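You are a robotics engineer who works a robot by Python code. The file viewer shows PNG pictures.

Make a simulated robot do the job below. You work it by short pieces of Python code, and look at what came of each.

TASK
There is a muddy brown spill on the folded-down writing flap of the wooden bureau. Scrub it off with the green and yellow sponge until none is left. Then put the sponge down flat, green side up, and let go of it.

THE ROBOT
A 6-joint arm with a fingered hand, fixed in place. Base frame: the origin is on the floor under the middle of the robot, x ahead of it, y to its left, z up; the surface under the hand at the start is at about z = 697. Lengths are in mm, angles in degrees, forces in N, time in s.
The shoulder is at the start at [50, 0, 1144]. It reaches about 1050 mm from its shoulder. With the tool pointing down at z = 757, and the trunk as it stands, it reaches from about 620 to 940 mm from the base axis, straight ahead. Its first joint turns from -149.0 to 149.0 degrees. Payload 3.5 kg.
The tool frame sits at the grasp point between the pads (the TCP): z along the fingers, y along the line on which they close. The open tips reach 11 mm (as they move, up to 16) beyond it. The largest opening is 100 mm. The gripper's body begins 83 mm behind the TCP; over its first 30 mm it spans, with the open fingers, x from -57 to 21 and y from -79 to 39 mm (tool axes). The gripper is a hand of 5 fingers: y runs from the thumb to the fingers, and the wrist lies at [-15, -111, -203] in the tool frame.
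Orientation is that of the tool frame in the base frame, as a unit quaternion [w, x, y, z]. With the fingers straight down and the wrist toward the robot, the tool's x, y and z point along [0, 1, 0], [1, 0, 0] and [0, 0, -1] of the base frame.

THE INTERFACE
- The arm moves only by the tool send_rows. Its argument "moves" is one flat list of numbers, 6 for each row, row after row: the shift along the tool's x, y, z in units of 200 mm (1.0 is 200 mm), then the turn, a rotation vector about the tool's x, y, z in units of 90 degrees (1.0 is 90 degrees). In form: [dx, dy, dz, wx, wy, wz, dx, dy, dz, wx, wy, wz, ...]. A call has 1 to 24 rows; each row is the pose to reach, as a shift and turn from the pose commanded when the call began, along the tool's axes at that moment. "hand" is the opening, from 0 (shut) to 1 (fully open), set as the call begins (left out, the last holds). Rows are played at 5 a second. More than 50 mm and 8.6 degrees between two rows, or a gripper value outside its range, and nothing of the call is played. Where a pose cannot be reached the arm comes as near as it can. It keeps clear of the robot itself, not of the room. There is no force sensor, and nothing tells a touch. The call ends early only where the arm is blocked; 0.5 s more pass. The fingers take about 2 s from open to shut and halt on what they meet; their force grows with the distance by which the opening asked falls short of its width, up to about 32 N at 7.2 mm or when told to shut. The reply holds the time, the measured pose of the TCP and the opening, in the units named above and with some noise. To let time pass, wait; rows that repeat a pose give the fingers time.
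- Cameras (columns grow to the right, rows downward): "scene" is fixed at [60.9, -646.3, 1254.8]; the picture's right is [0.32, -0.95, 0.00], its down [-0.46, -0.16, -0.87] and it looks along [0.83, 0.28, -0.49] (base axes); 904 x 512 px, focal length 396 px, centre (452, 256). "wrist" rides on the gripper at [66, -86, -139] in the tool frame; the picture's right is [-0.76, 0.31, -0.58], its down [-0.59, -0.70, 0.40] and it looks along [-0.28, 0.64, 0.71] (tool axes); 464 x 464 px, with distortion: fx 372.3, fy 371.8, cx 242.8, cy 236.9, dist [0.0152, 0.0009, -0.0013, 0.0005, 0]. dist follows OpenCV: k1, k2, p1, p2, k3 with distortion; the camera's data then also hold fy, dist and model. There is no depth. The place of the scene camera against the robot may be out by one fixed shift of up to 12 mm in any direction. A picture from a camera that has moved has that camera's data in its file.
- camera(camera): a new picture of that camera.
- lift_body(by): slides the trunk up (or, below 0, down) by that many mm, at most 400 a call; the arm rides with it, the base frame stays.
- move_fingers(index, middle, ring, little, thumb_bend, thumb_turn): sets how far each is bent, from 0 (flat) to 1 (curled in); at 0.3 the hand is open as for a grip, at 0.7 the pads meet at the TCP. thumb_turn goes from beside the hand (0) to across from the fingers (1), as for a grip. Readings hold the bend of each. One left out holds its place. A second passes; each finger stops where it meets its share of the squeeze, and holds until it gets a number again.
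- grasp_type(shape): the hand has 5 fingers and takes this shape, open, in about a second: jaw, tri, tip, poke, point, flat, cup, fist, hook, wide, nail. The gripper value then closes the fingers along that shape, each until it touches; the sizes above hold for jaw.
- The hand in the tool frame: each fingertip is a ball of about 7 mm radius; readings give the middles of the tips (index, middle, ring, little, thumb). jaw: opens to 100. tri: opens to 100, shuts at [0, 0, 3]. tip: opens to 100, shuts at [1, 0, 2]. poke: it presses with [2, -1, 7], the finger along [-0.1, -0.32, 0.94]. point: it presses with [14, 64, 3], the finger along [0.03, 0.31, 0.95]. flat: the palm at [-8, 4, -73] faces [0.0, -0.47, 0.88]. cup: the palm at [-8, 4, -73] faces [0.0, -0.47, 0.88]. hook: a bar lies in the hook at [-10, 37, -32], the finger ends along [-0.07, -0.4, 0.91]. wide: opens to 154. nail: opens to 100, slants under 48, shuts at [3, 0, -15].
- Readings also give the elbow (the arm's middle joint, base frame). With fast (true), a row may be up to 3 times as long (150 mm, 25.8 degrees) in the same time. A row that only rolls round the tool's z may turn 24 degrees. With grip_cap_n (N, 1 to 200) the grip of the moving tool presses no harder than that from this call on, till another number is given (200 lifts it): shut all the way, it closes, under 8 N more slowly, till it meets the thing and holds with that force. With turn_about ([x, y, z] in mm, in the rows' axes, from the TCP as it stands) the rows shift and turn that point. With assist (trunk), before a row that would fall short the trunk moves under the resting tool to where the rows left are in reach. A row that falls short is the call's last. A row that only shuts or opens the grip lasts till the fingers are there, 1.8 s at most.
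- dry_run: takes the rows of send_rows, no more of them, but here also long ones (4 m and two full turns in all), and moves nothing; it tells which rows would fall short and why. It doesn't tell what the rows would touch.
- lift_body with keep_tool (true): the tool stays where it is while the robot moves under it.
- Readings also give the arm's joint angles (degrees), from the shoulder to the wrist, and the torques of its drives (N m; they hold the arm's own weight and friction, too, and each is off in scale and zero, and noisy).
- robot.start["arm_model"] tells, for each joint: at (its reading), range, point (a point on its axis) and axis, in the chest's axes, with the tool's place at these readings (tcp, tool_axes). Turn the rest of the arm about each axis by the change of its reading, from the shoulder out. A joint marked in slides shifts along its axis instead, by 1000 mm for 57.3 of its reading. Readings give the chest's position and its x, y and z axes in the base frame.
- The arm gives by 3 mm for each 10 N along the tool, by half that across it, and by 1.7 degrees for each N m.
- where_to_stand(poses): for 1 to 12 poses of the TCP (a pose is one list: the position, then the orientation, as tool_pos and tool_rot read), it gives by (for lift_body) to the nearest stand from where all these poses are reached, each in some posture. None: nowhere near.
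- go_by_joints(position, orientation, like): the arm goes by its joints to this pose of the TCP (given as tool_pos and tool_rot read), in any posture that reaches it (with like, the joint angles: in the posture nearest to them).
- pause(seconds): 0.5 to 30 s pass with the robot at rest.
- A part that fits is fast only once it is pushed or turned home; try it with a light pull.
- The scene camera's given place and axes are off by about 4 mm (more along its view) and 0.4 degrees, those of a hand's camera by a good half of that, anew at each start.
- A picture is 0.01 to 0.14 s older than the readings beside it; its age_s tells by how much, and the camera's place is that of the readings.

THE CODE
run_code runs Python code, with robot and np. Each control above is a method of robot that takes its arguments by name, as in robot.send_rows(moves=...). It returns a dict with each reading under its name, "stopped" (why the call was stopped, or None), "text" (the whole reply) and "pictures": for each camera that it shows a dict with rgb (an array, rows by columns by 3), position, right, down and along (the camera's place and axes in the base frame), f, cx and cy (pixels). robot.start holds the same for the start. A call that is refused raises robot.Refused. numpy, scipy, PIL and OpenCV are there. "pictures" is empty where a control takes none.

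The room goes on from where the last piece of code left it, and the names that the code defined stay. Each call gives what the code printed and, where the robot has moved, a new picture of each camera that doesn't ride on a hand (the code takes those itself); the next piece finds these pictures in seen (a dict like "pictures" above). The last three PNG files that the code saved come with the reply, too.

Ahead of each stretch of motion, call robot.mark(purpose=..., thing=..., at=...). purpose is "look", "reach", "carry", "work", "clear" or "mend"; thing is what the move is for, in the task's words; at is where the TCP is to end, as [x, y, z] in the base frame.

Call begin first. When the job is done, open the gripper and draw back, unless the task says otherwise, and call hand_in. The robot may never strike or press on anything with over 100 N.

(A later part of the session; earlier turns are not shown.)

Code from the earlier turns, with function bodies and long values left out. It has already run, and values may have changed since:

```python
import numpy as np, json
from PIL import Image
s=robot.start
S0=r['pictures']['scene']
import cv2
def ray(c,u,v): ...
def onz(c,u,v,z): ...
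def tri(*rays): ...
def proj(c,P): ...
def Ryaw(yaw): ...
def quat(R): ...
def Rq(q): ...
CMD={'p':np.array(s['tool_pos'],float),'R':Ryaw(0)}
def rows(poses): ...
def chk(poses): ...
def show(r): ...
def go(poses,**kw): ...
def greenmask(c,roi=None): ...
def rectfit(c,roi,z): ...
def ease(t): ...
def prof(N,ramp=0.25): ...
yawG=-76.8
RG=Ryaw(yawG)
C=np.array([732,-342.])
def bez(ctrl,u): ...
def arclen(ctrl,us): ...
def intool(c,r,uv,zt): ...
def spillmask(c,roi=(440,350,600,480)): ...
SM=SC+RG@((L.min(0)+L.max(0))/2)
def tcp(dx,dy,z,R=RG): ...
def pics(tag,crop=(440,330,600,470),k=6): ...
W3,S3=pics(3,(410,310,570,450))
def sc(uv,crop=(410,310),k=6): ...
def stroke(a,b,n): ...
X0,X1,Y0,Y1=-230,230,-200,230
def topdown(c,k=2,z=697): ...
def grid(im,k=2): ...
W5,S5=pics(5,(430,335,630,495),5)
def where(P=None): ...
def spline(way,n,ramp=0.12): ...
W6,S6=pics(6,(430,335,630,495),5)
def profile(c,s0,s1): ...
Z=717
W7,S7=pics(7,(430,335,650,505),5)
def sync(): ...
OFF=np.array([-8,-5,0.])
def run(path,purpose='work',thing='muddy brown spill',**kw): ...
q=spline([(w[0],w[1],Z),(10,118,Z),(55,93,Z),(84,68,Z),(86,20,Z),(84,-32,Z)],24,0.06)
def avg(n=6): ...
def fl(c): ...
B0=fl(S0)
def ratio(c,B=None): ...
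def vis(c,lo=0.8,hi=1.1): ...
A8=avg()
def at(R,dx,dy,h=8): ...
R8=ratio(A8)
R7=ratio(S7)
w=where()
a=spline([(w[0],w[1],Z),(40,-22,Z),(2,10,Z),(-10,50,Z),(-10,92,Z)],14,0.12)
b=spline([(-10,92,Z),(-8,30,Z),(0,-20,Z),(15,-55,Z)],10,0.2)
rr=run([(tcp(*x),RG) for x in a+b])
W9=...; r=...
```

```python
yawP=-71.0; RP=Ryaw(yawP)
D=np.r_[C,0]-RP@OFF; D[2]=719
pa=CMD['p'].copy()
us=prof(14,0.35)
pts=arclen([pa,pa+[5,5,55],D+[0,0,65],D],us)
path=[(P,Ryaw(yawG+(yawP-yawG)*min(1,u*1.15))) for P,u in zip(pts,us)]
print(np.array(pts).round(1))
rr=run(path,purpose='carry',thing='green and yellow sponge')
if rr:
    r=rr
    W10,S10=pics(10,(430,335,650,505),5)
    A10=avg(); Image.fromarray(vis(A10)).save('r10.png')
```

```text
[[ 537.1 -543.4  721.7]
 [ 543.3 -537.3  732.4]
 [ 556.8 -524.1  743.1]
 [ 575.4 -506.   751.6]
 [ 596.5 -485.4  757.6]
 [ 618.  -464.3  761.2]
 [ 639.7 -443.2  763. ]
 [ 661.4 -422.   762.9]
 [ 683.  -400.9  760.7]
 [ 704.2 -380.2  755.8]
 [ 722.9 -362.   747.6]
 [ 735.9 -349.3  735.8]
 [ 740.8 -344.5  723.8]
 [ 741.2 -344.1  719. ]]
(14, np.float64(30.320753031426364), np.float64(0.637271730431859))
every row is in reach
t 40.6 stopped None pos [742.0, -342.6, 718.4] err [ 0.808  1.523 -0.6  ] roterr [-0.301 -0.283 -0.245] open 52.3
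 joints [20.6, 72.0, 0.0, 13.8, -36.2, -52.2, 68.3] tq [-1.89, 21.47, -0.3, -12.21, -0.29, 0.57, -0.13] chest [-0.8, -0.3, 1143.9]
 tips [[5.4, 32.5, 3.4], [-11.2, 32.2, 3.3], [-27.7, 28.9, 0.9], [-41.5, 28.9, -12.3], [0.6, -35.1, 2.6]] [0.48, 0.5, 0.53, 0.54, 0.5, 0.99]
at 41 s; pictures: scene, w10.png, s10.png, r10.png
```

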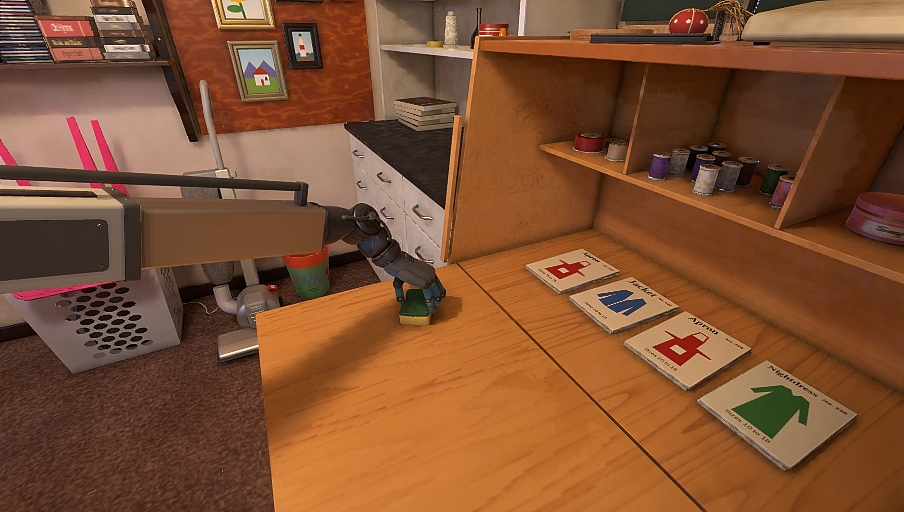

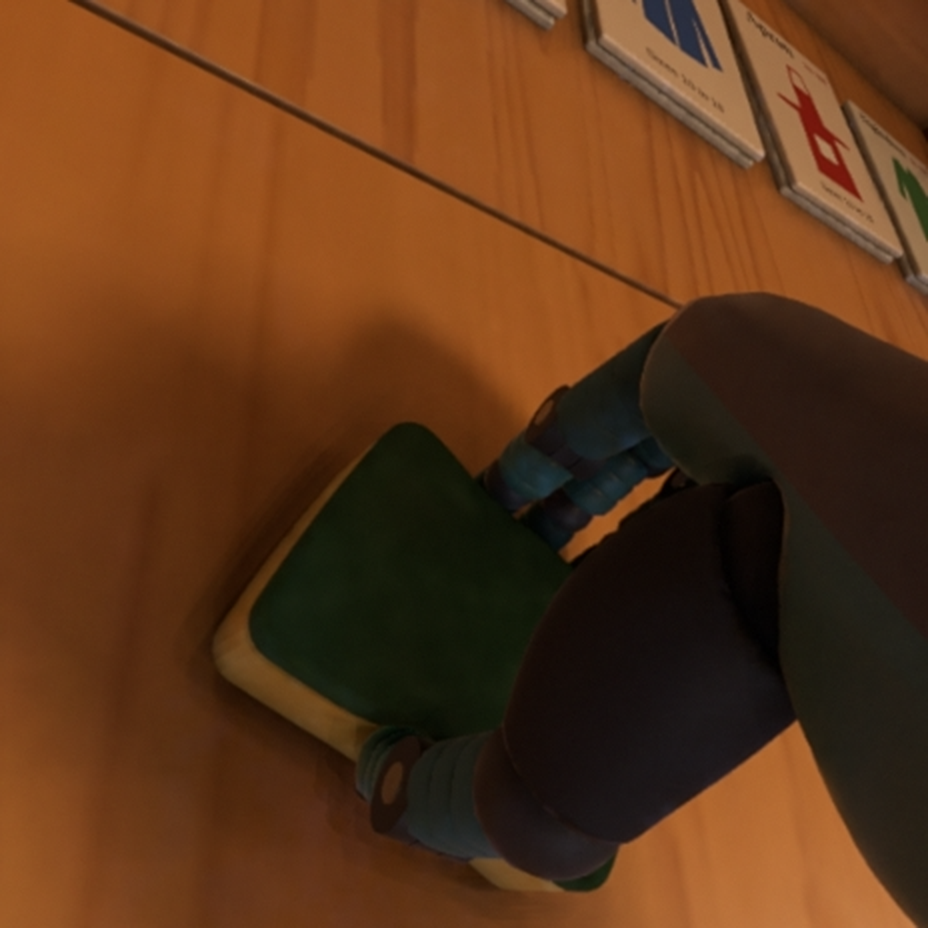

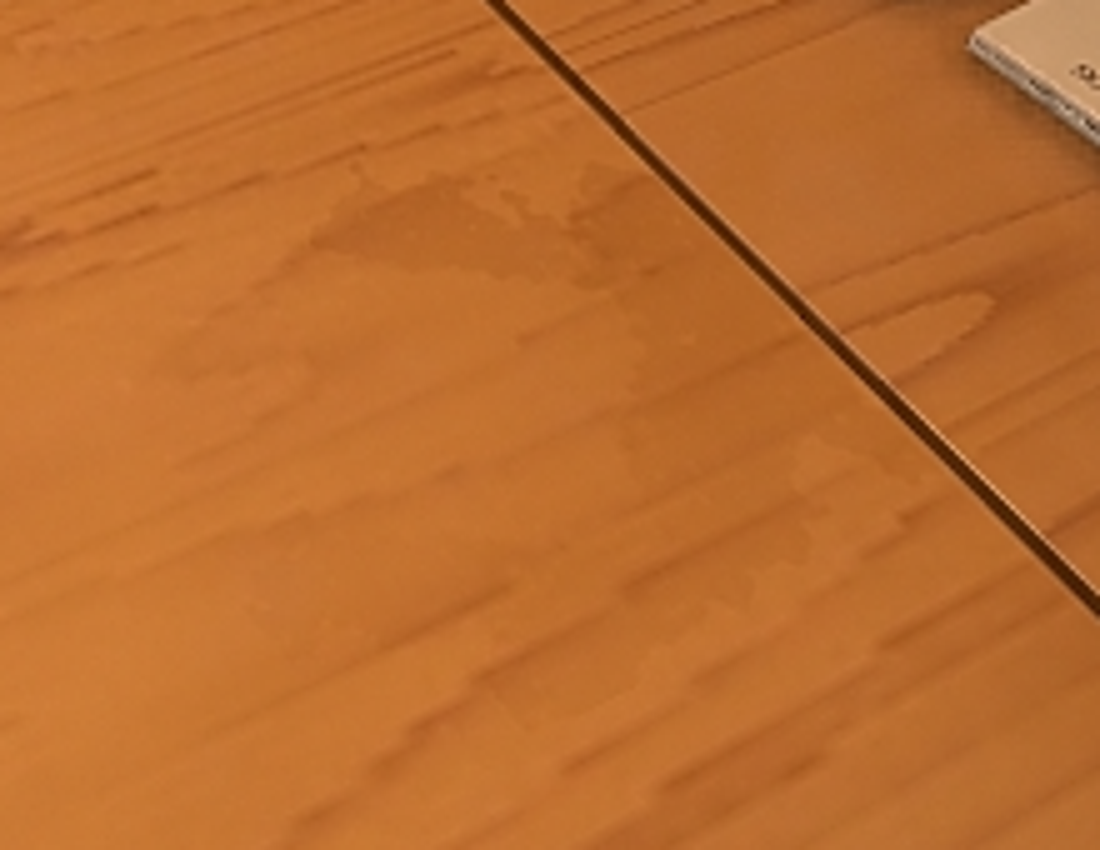

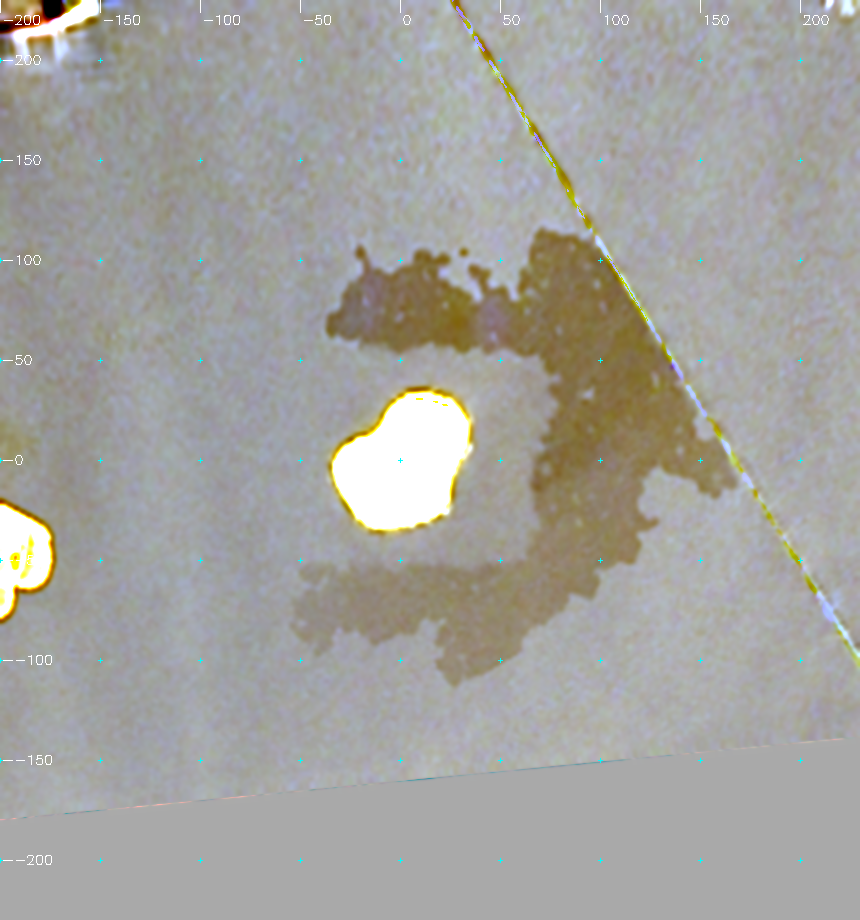

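```python
pa=CMD['p'].copy(); E=pa+np.array([-55,25,135.])
pts=arclen([pa,pa+[0,0,70],pa+[-10,5,110],E],prof(8,0.4))
path=[(pa,RP)]*4+[(P,RP) for P in pts]
rr=run(path,purpose='clear',thing='green and yellow sponge',hand=1.0)
if rr:
    r=rr
    W11,S11=pics(11,(360,230,480,350),8)
```

```text
(12, np.float64(27.54997047753094), 0)
every row is in reach
t 43.8 stopped None pos [686.3, -317.7, 852.9] err [ 0.108  1.423 -1.1  ] roterr [-0.301 -0.283 -0.245] open 99.7
 joints [20.3, 81.8, 0.0, 8.6, -32.6, -60.4, 62.0] tq [-1.48, 20.53, -0.35, -6.09, -0.55, 0.55, -0.1] chest [-0.8, -0.3, 1143.8]
 tips [[6.0, 54.4, -0.1], [-10.8, 57.2, 3.7], [-28.5, 57.9, -0.3], [-43.3, 52.7, -21.1], [-0.4, -58.0, 2.3]] [0.3, 0.3, 0.3, 0.3, 0.28, 0.98]
at 44 s; pictures: scene, w11.png, s11.png
```

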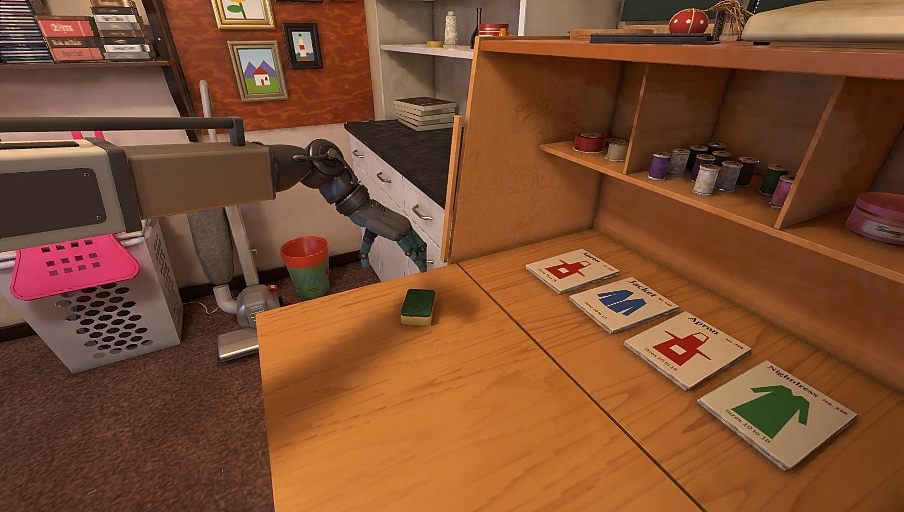

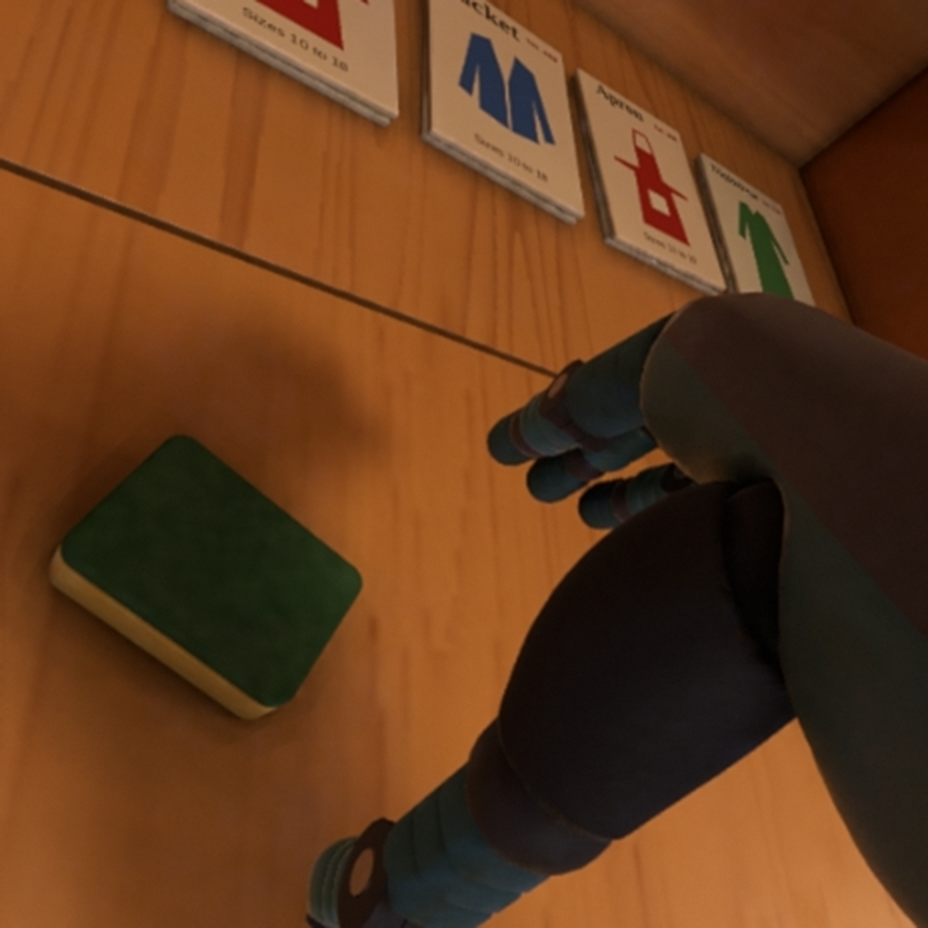

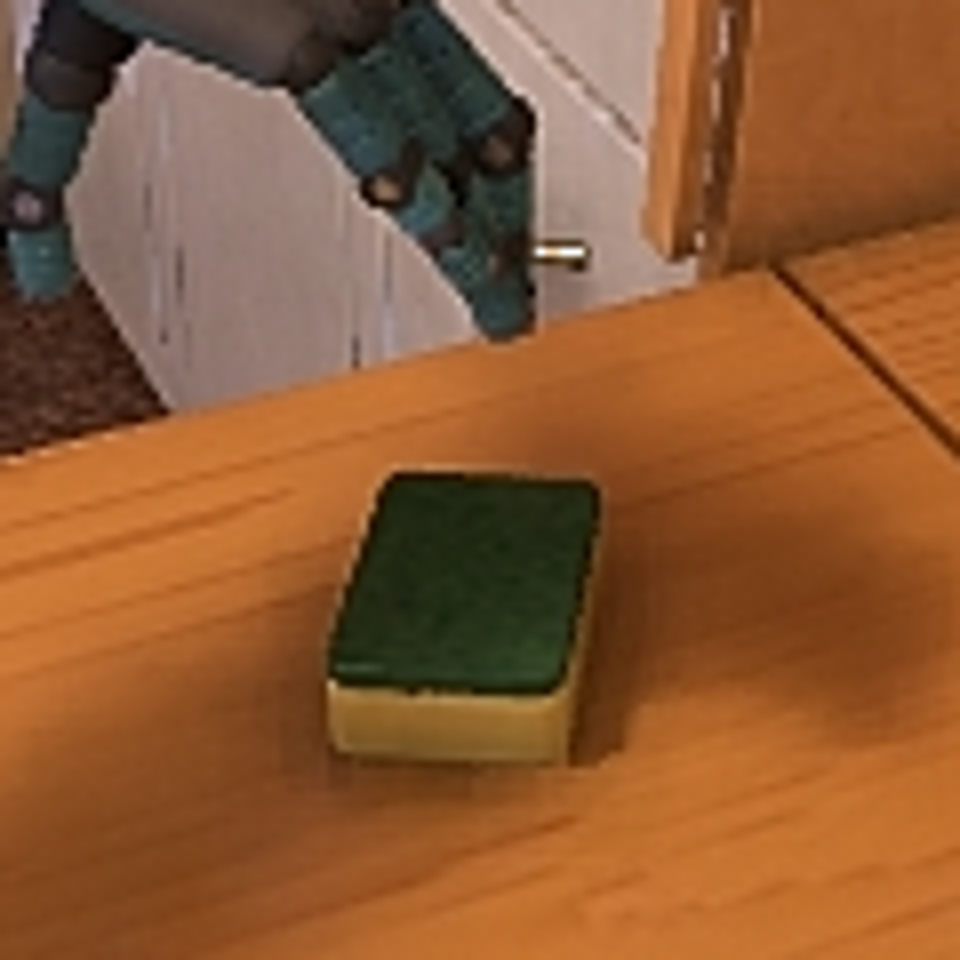

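```python
robot.pause(seconds=25)
A12=avg(8); Image.fromarray(vis(A12)).save('r12.png')
R12=ratio(A12)
for q_ in [(-75,-35),(-70,10),(-95,40),(-40,100),(20,110),(75,10),(80,90),(0,145),(-120,100),(20,50)]:
    print(q_,at(R12,*q_))
Image.fromarray(A12['rgb'].astype(np.uint8)).crop((430,335,650,505)).resize((1100,850),Image.BICUBIC).save('s12.png')
d=np.abs(A12['rgb']-B0['rgb']).max(2); Image.fromarray(np.clip(d*5,0,255).astype(np.uint8)).save('d12.png')
```

```text
(-75, -35) [0.981 0.981 0.993]
(-70, 10) [0.979 0.98  0.986]
(-95, 40) [0.993 0.99  0.997]
(-40, 100) [0.996 0.997 0.999]
(20, 110) [0.998 0.999 0.999]
(75, 10) [0.993 0.997 1.005]
(80, 90) [0.999 1.001 1.01 ]
(0, 145) [1.006 1.005 1.006]
(-120, 100) [1.007 1.01  1.002]
(20, 50) [0.989 0.988 0.988]
at 69 s; pictures: scene, r12.png, s12.png, d12.png
```

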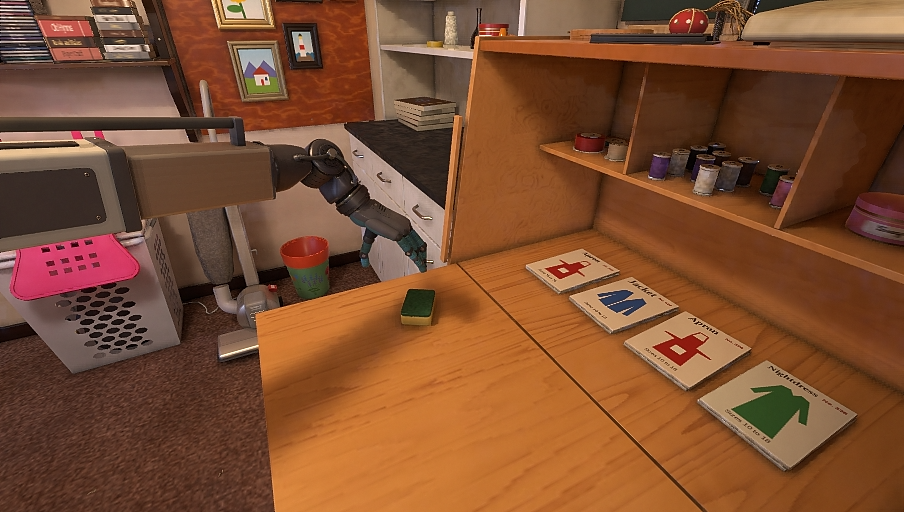

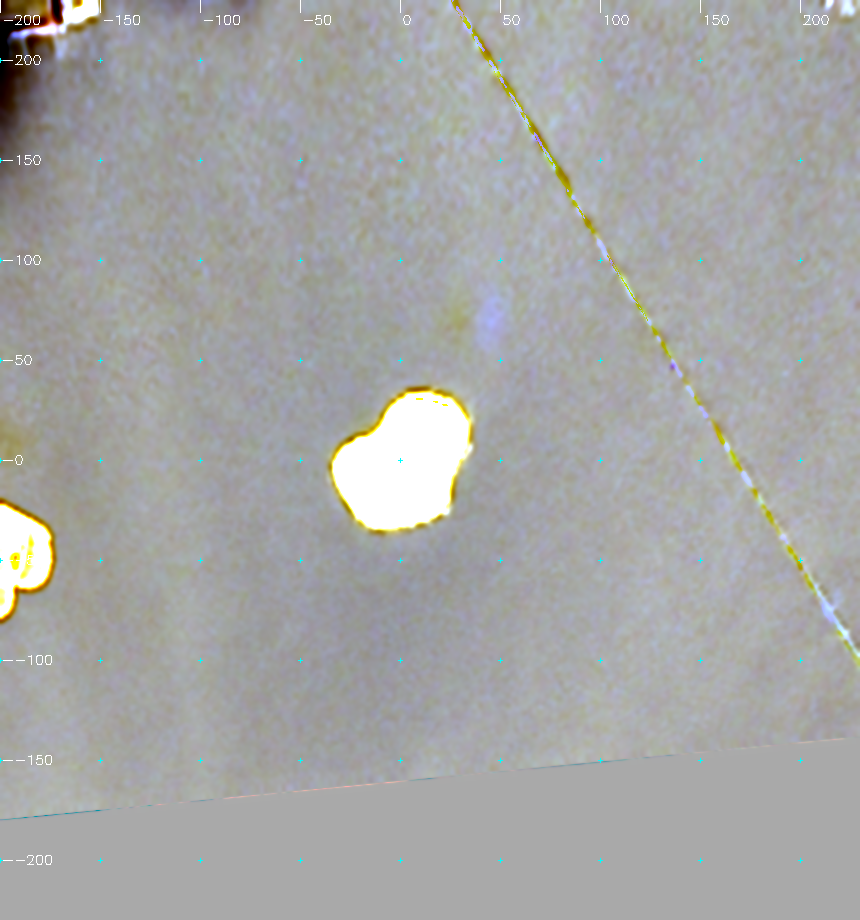

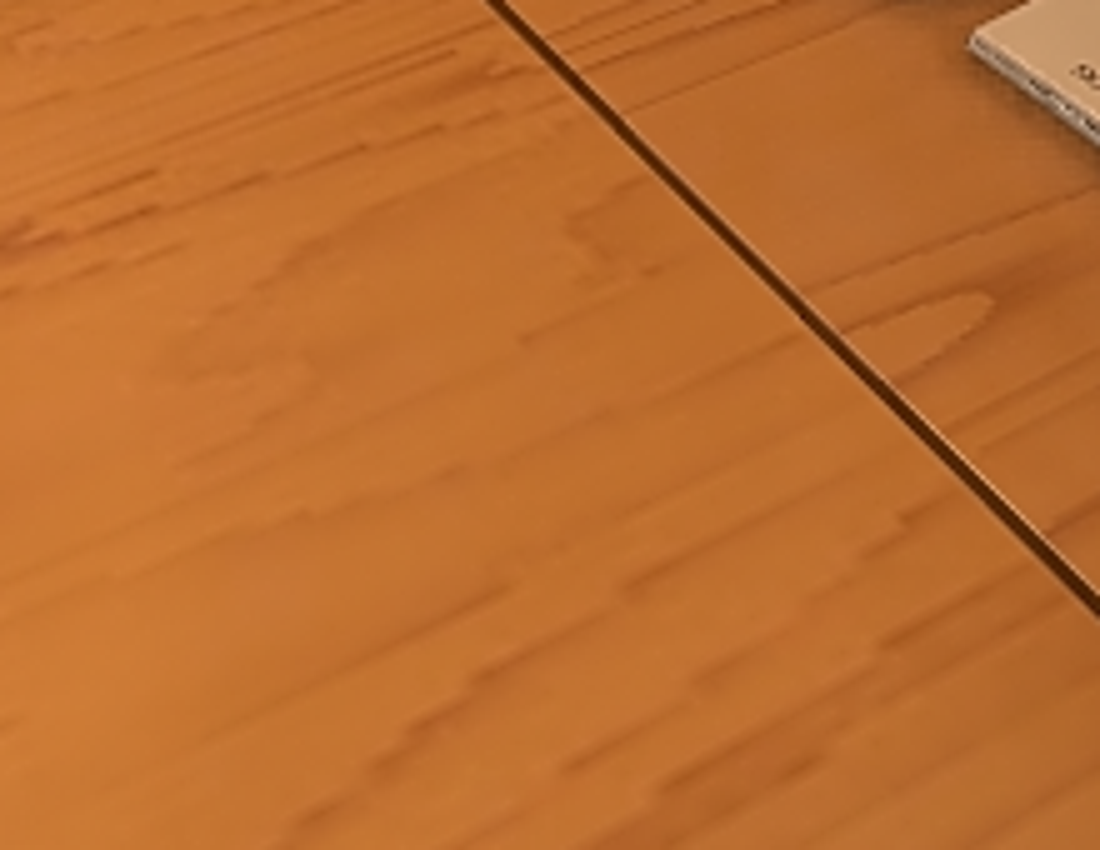

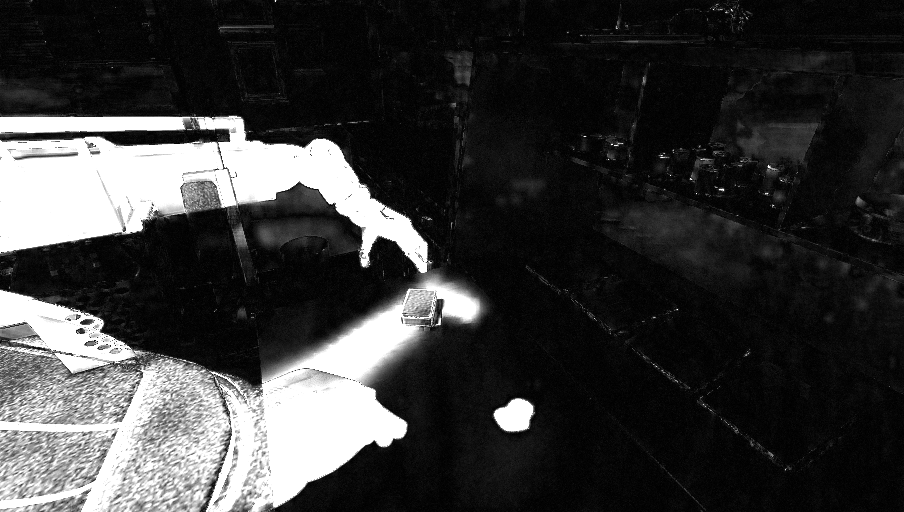

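```python
def z(c,box,k,g=0.6):
    a=c['rgb'].astype(np.float32)[box[1]:box[3],box[0]:box[2]]
    a=cv2.resize(a,None,fx=k,fy=k,interpolation=cv2.INTER_CUBIC); return (np.clip(a/255,0,1)**g*255).astype(np.uint8)
box=(570,378,610,418)
Image.fromarray(np.hstack([z(B0,box,14),z(A12,box,14)])).save('h1.png')
Pd=onz(A12,590.1,397.2,697); print(Pd,(Pd-SM)@RG)
tiles=[]
for W in (W3,W5,W6,W9):
    u,v=proj(W,Pd)[0]; print(u,v); u=int(np.clip(u,25,439));v=int(np.clip(v,25,439)); tiles.append(z(W,(u-25,v-25,u+25,v+25),10))
Image.fromarray(np.vstack([np.hstack(tiles[:2]),np.hstack(tiles[2:])])).save('h2.png')
print(proj(W7,Pd))
for uv in [(10,246),(42.5,249)]:
    print(tri(ray(W7,*uv),ray(A12,590.1,397.2)), (onz(W7,*uv,697)-SM)@RG)
Image.fromarray(z(W7,(0,225,70,275),16)).save('h3.png')
```

```text
[ 603.59  -719.758  697.   ] [ 48.593 136.191   0.   ]
241.24036752129436 106.72408840960927
259.4668169766232 96.91417269667869
144.7651374811744 45.01897122712856
273.47235729439575 111.42957897321283
[[ 75.847 261.287]]
(array([ 633.256, -720.531,  664.053]), [np.float64(3.800667722488242), np.float64(3.8006677224882934)]) [ 71.551 126.633   0.   ]
(array([ 619.469, -721.134,  680.013]), [np.float64(0.9376565731599816), np.float64(0.9376565731600417)]) [ 61.895 132.785   0.   ]
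at 69 s; pictures: h1.png, h2.png, h3.png
```

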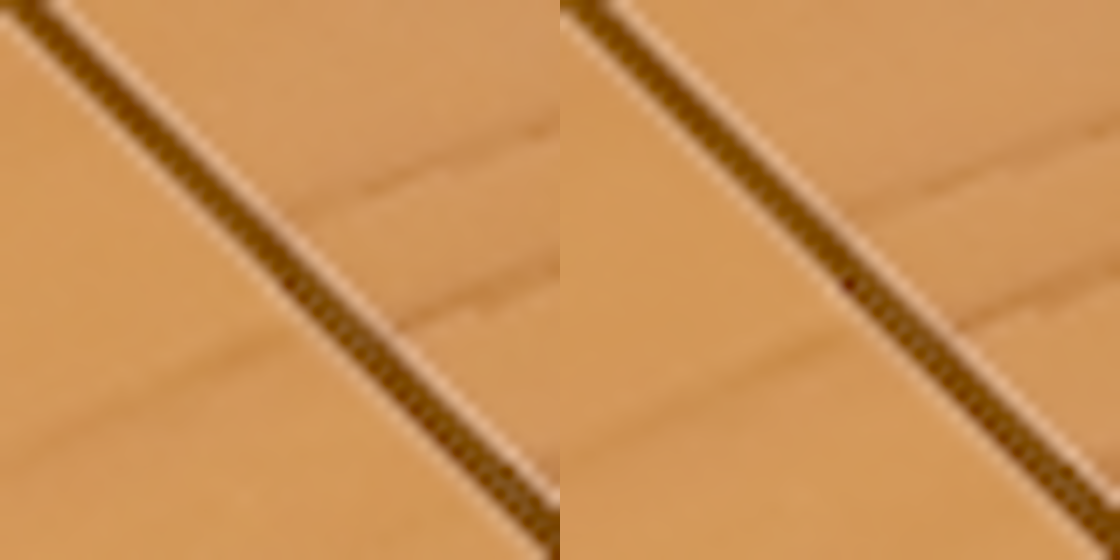

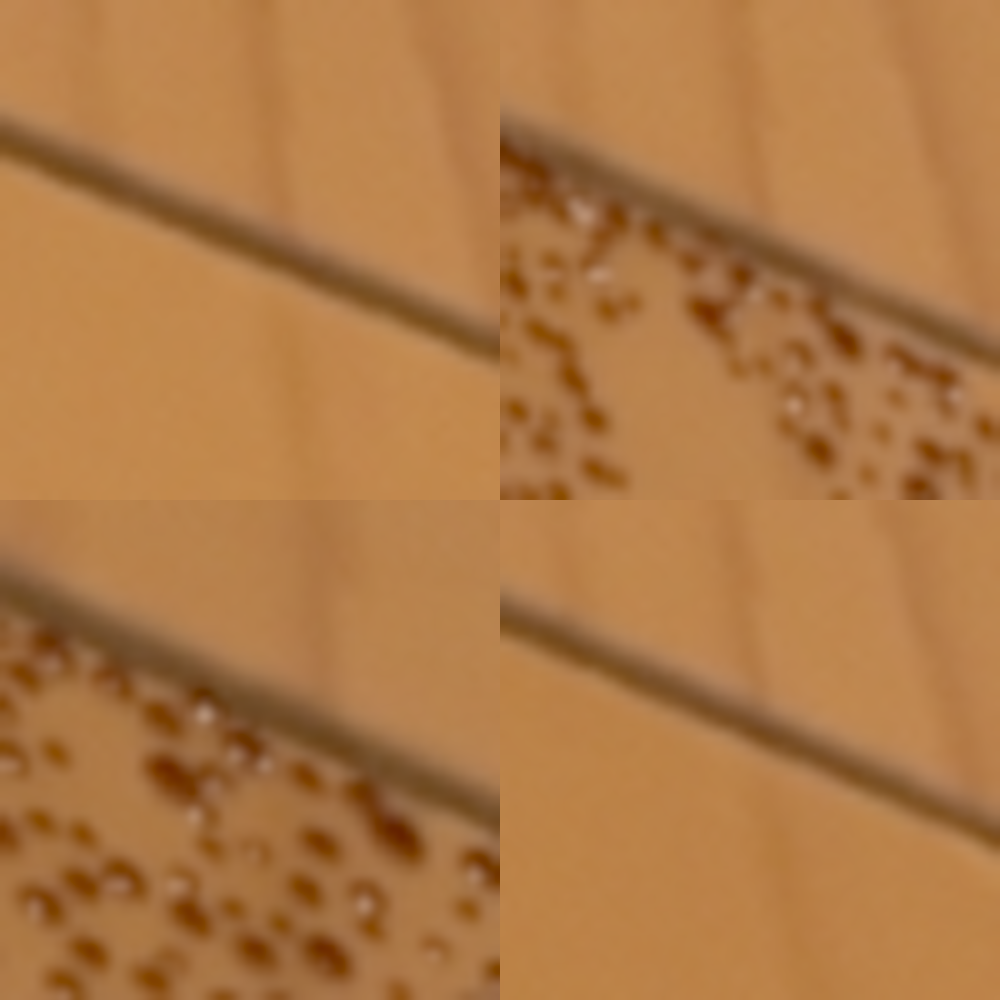

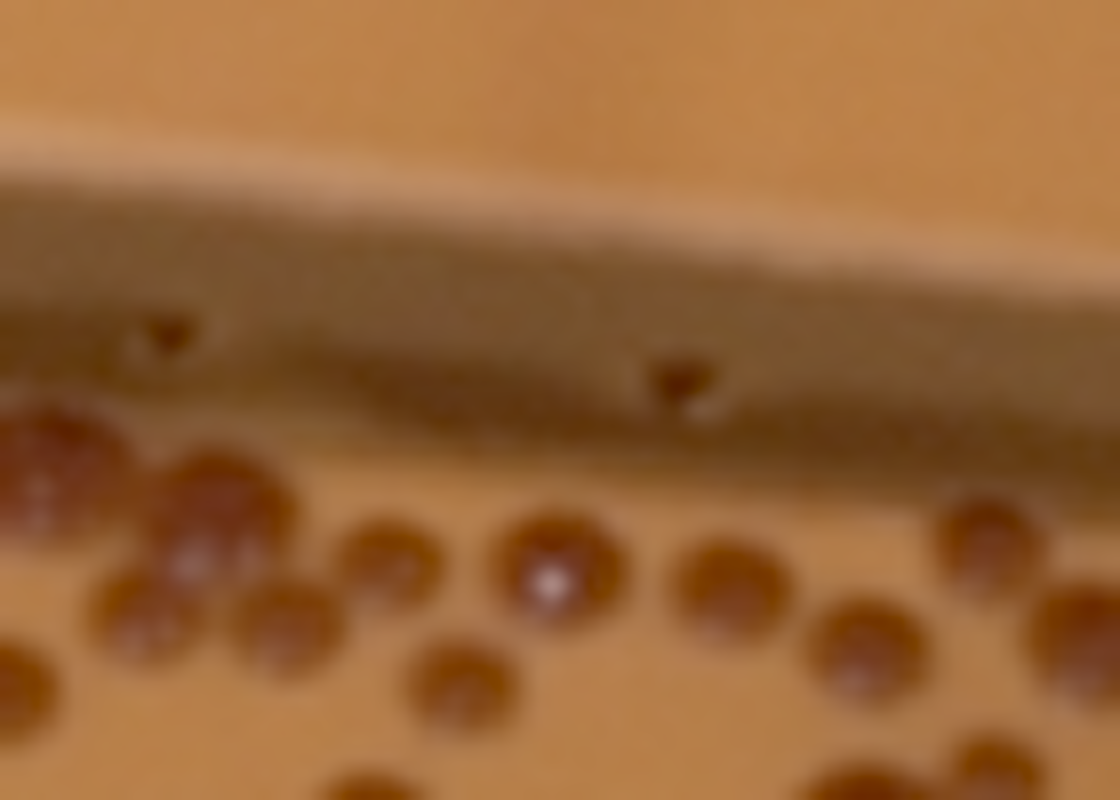

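Request:
hand_in()

```text
Handed in.
```

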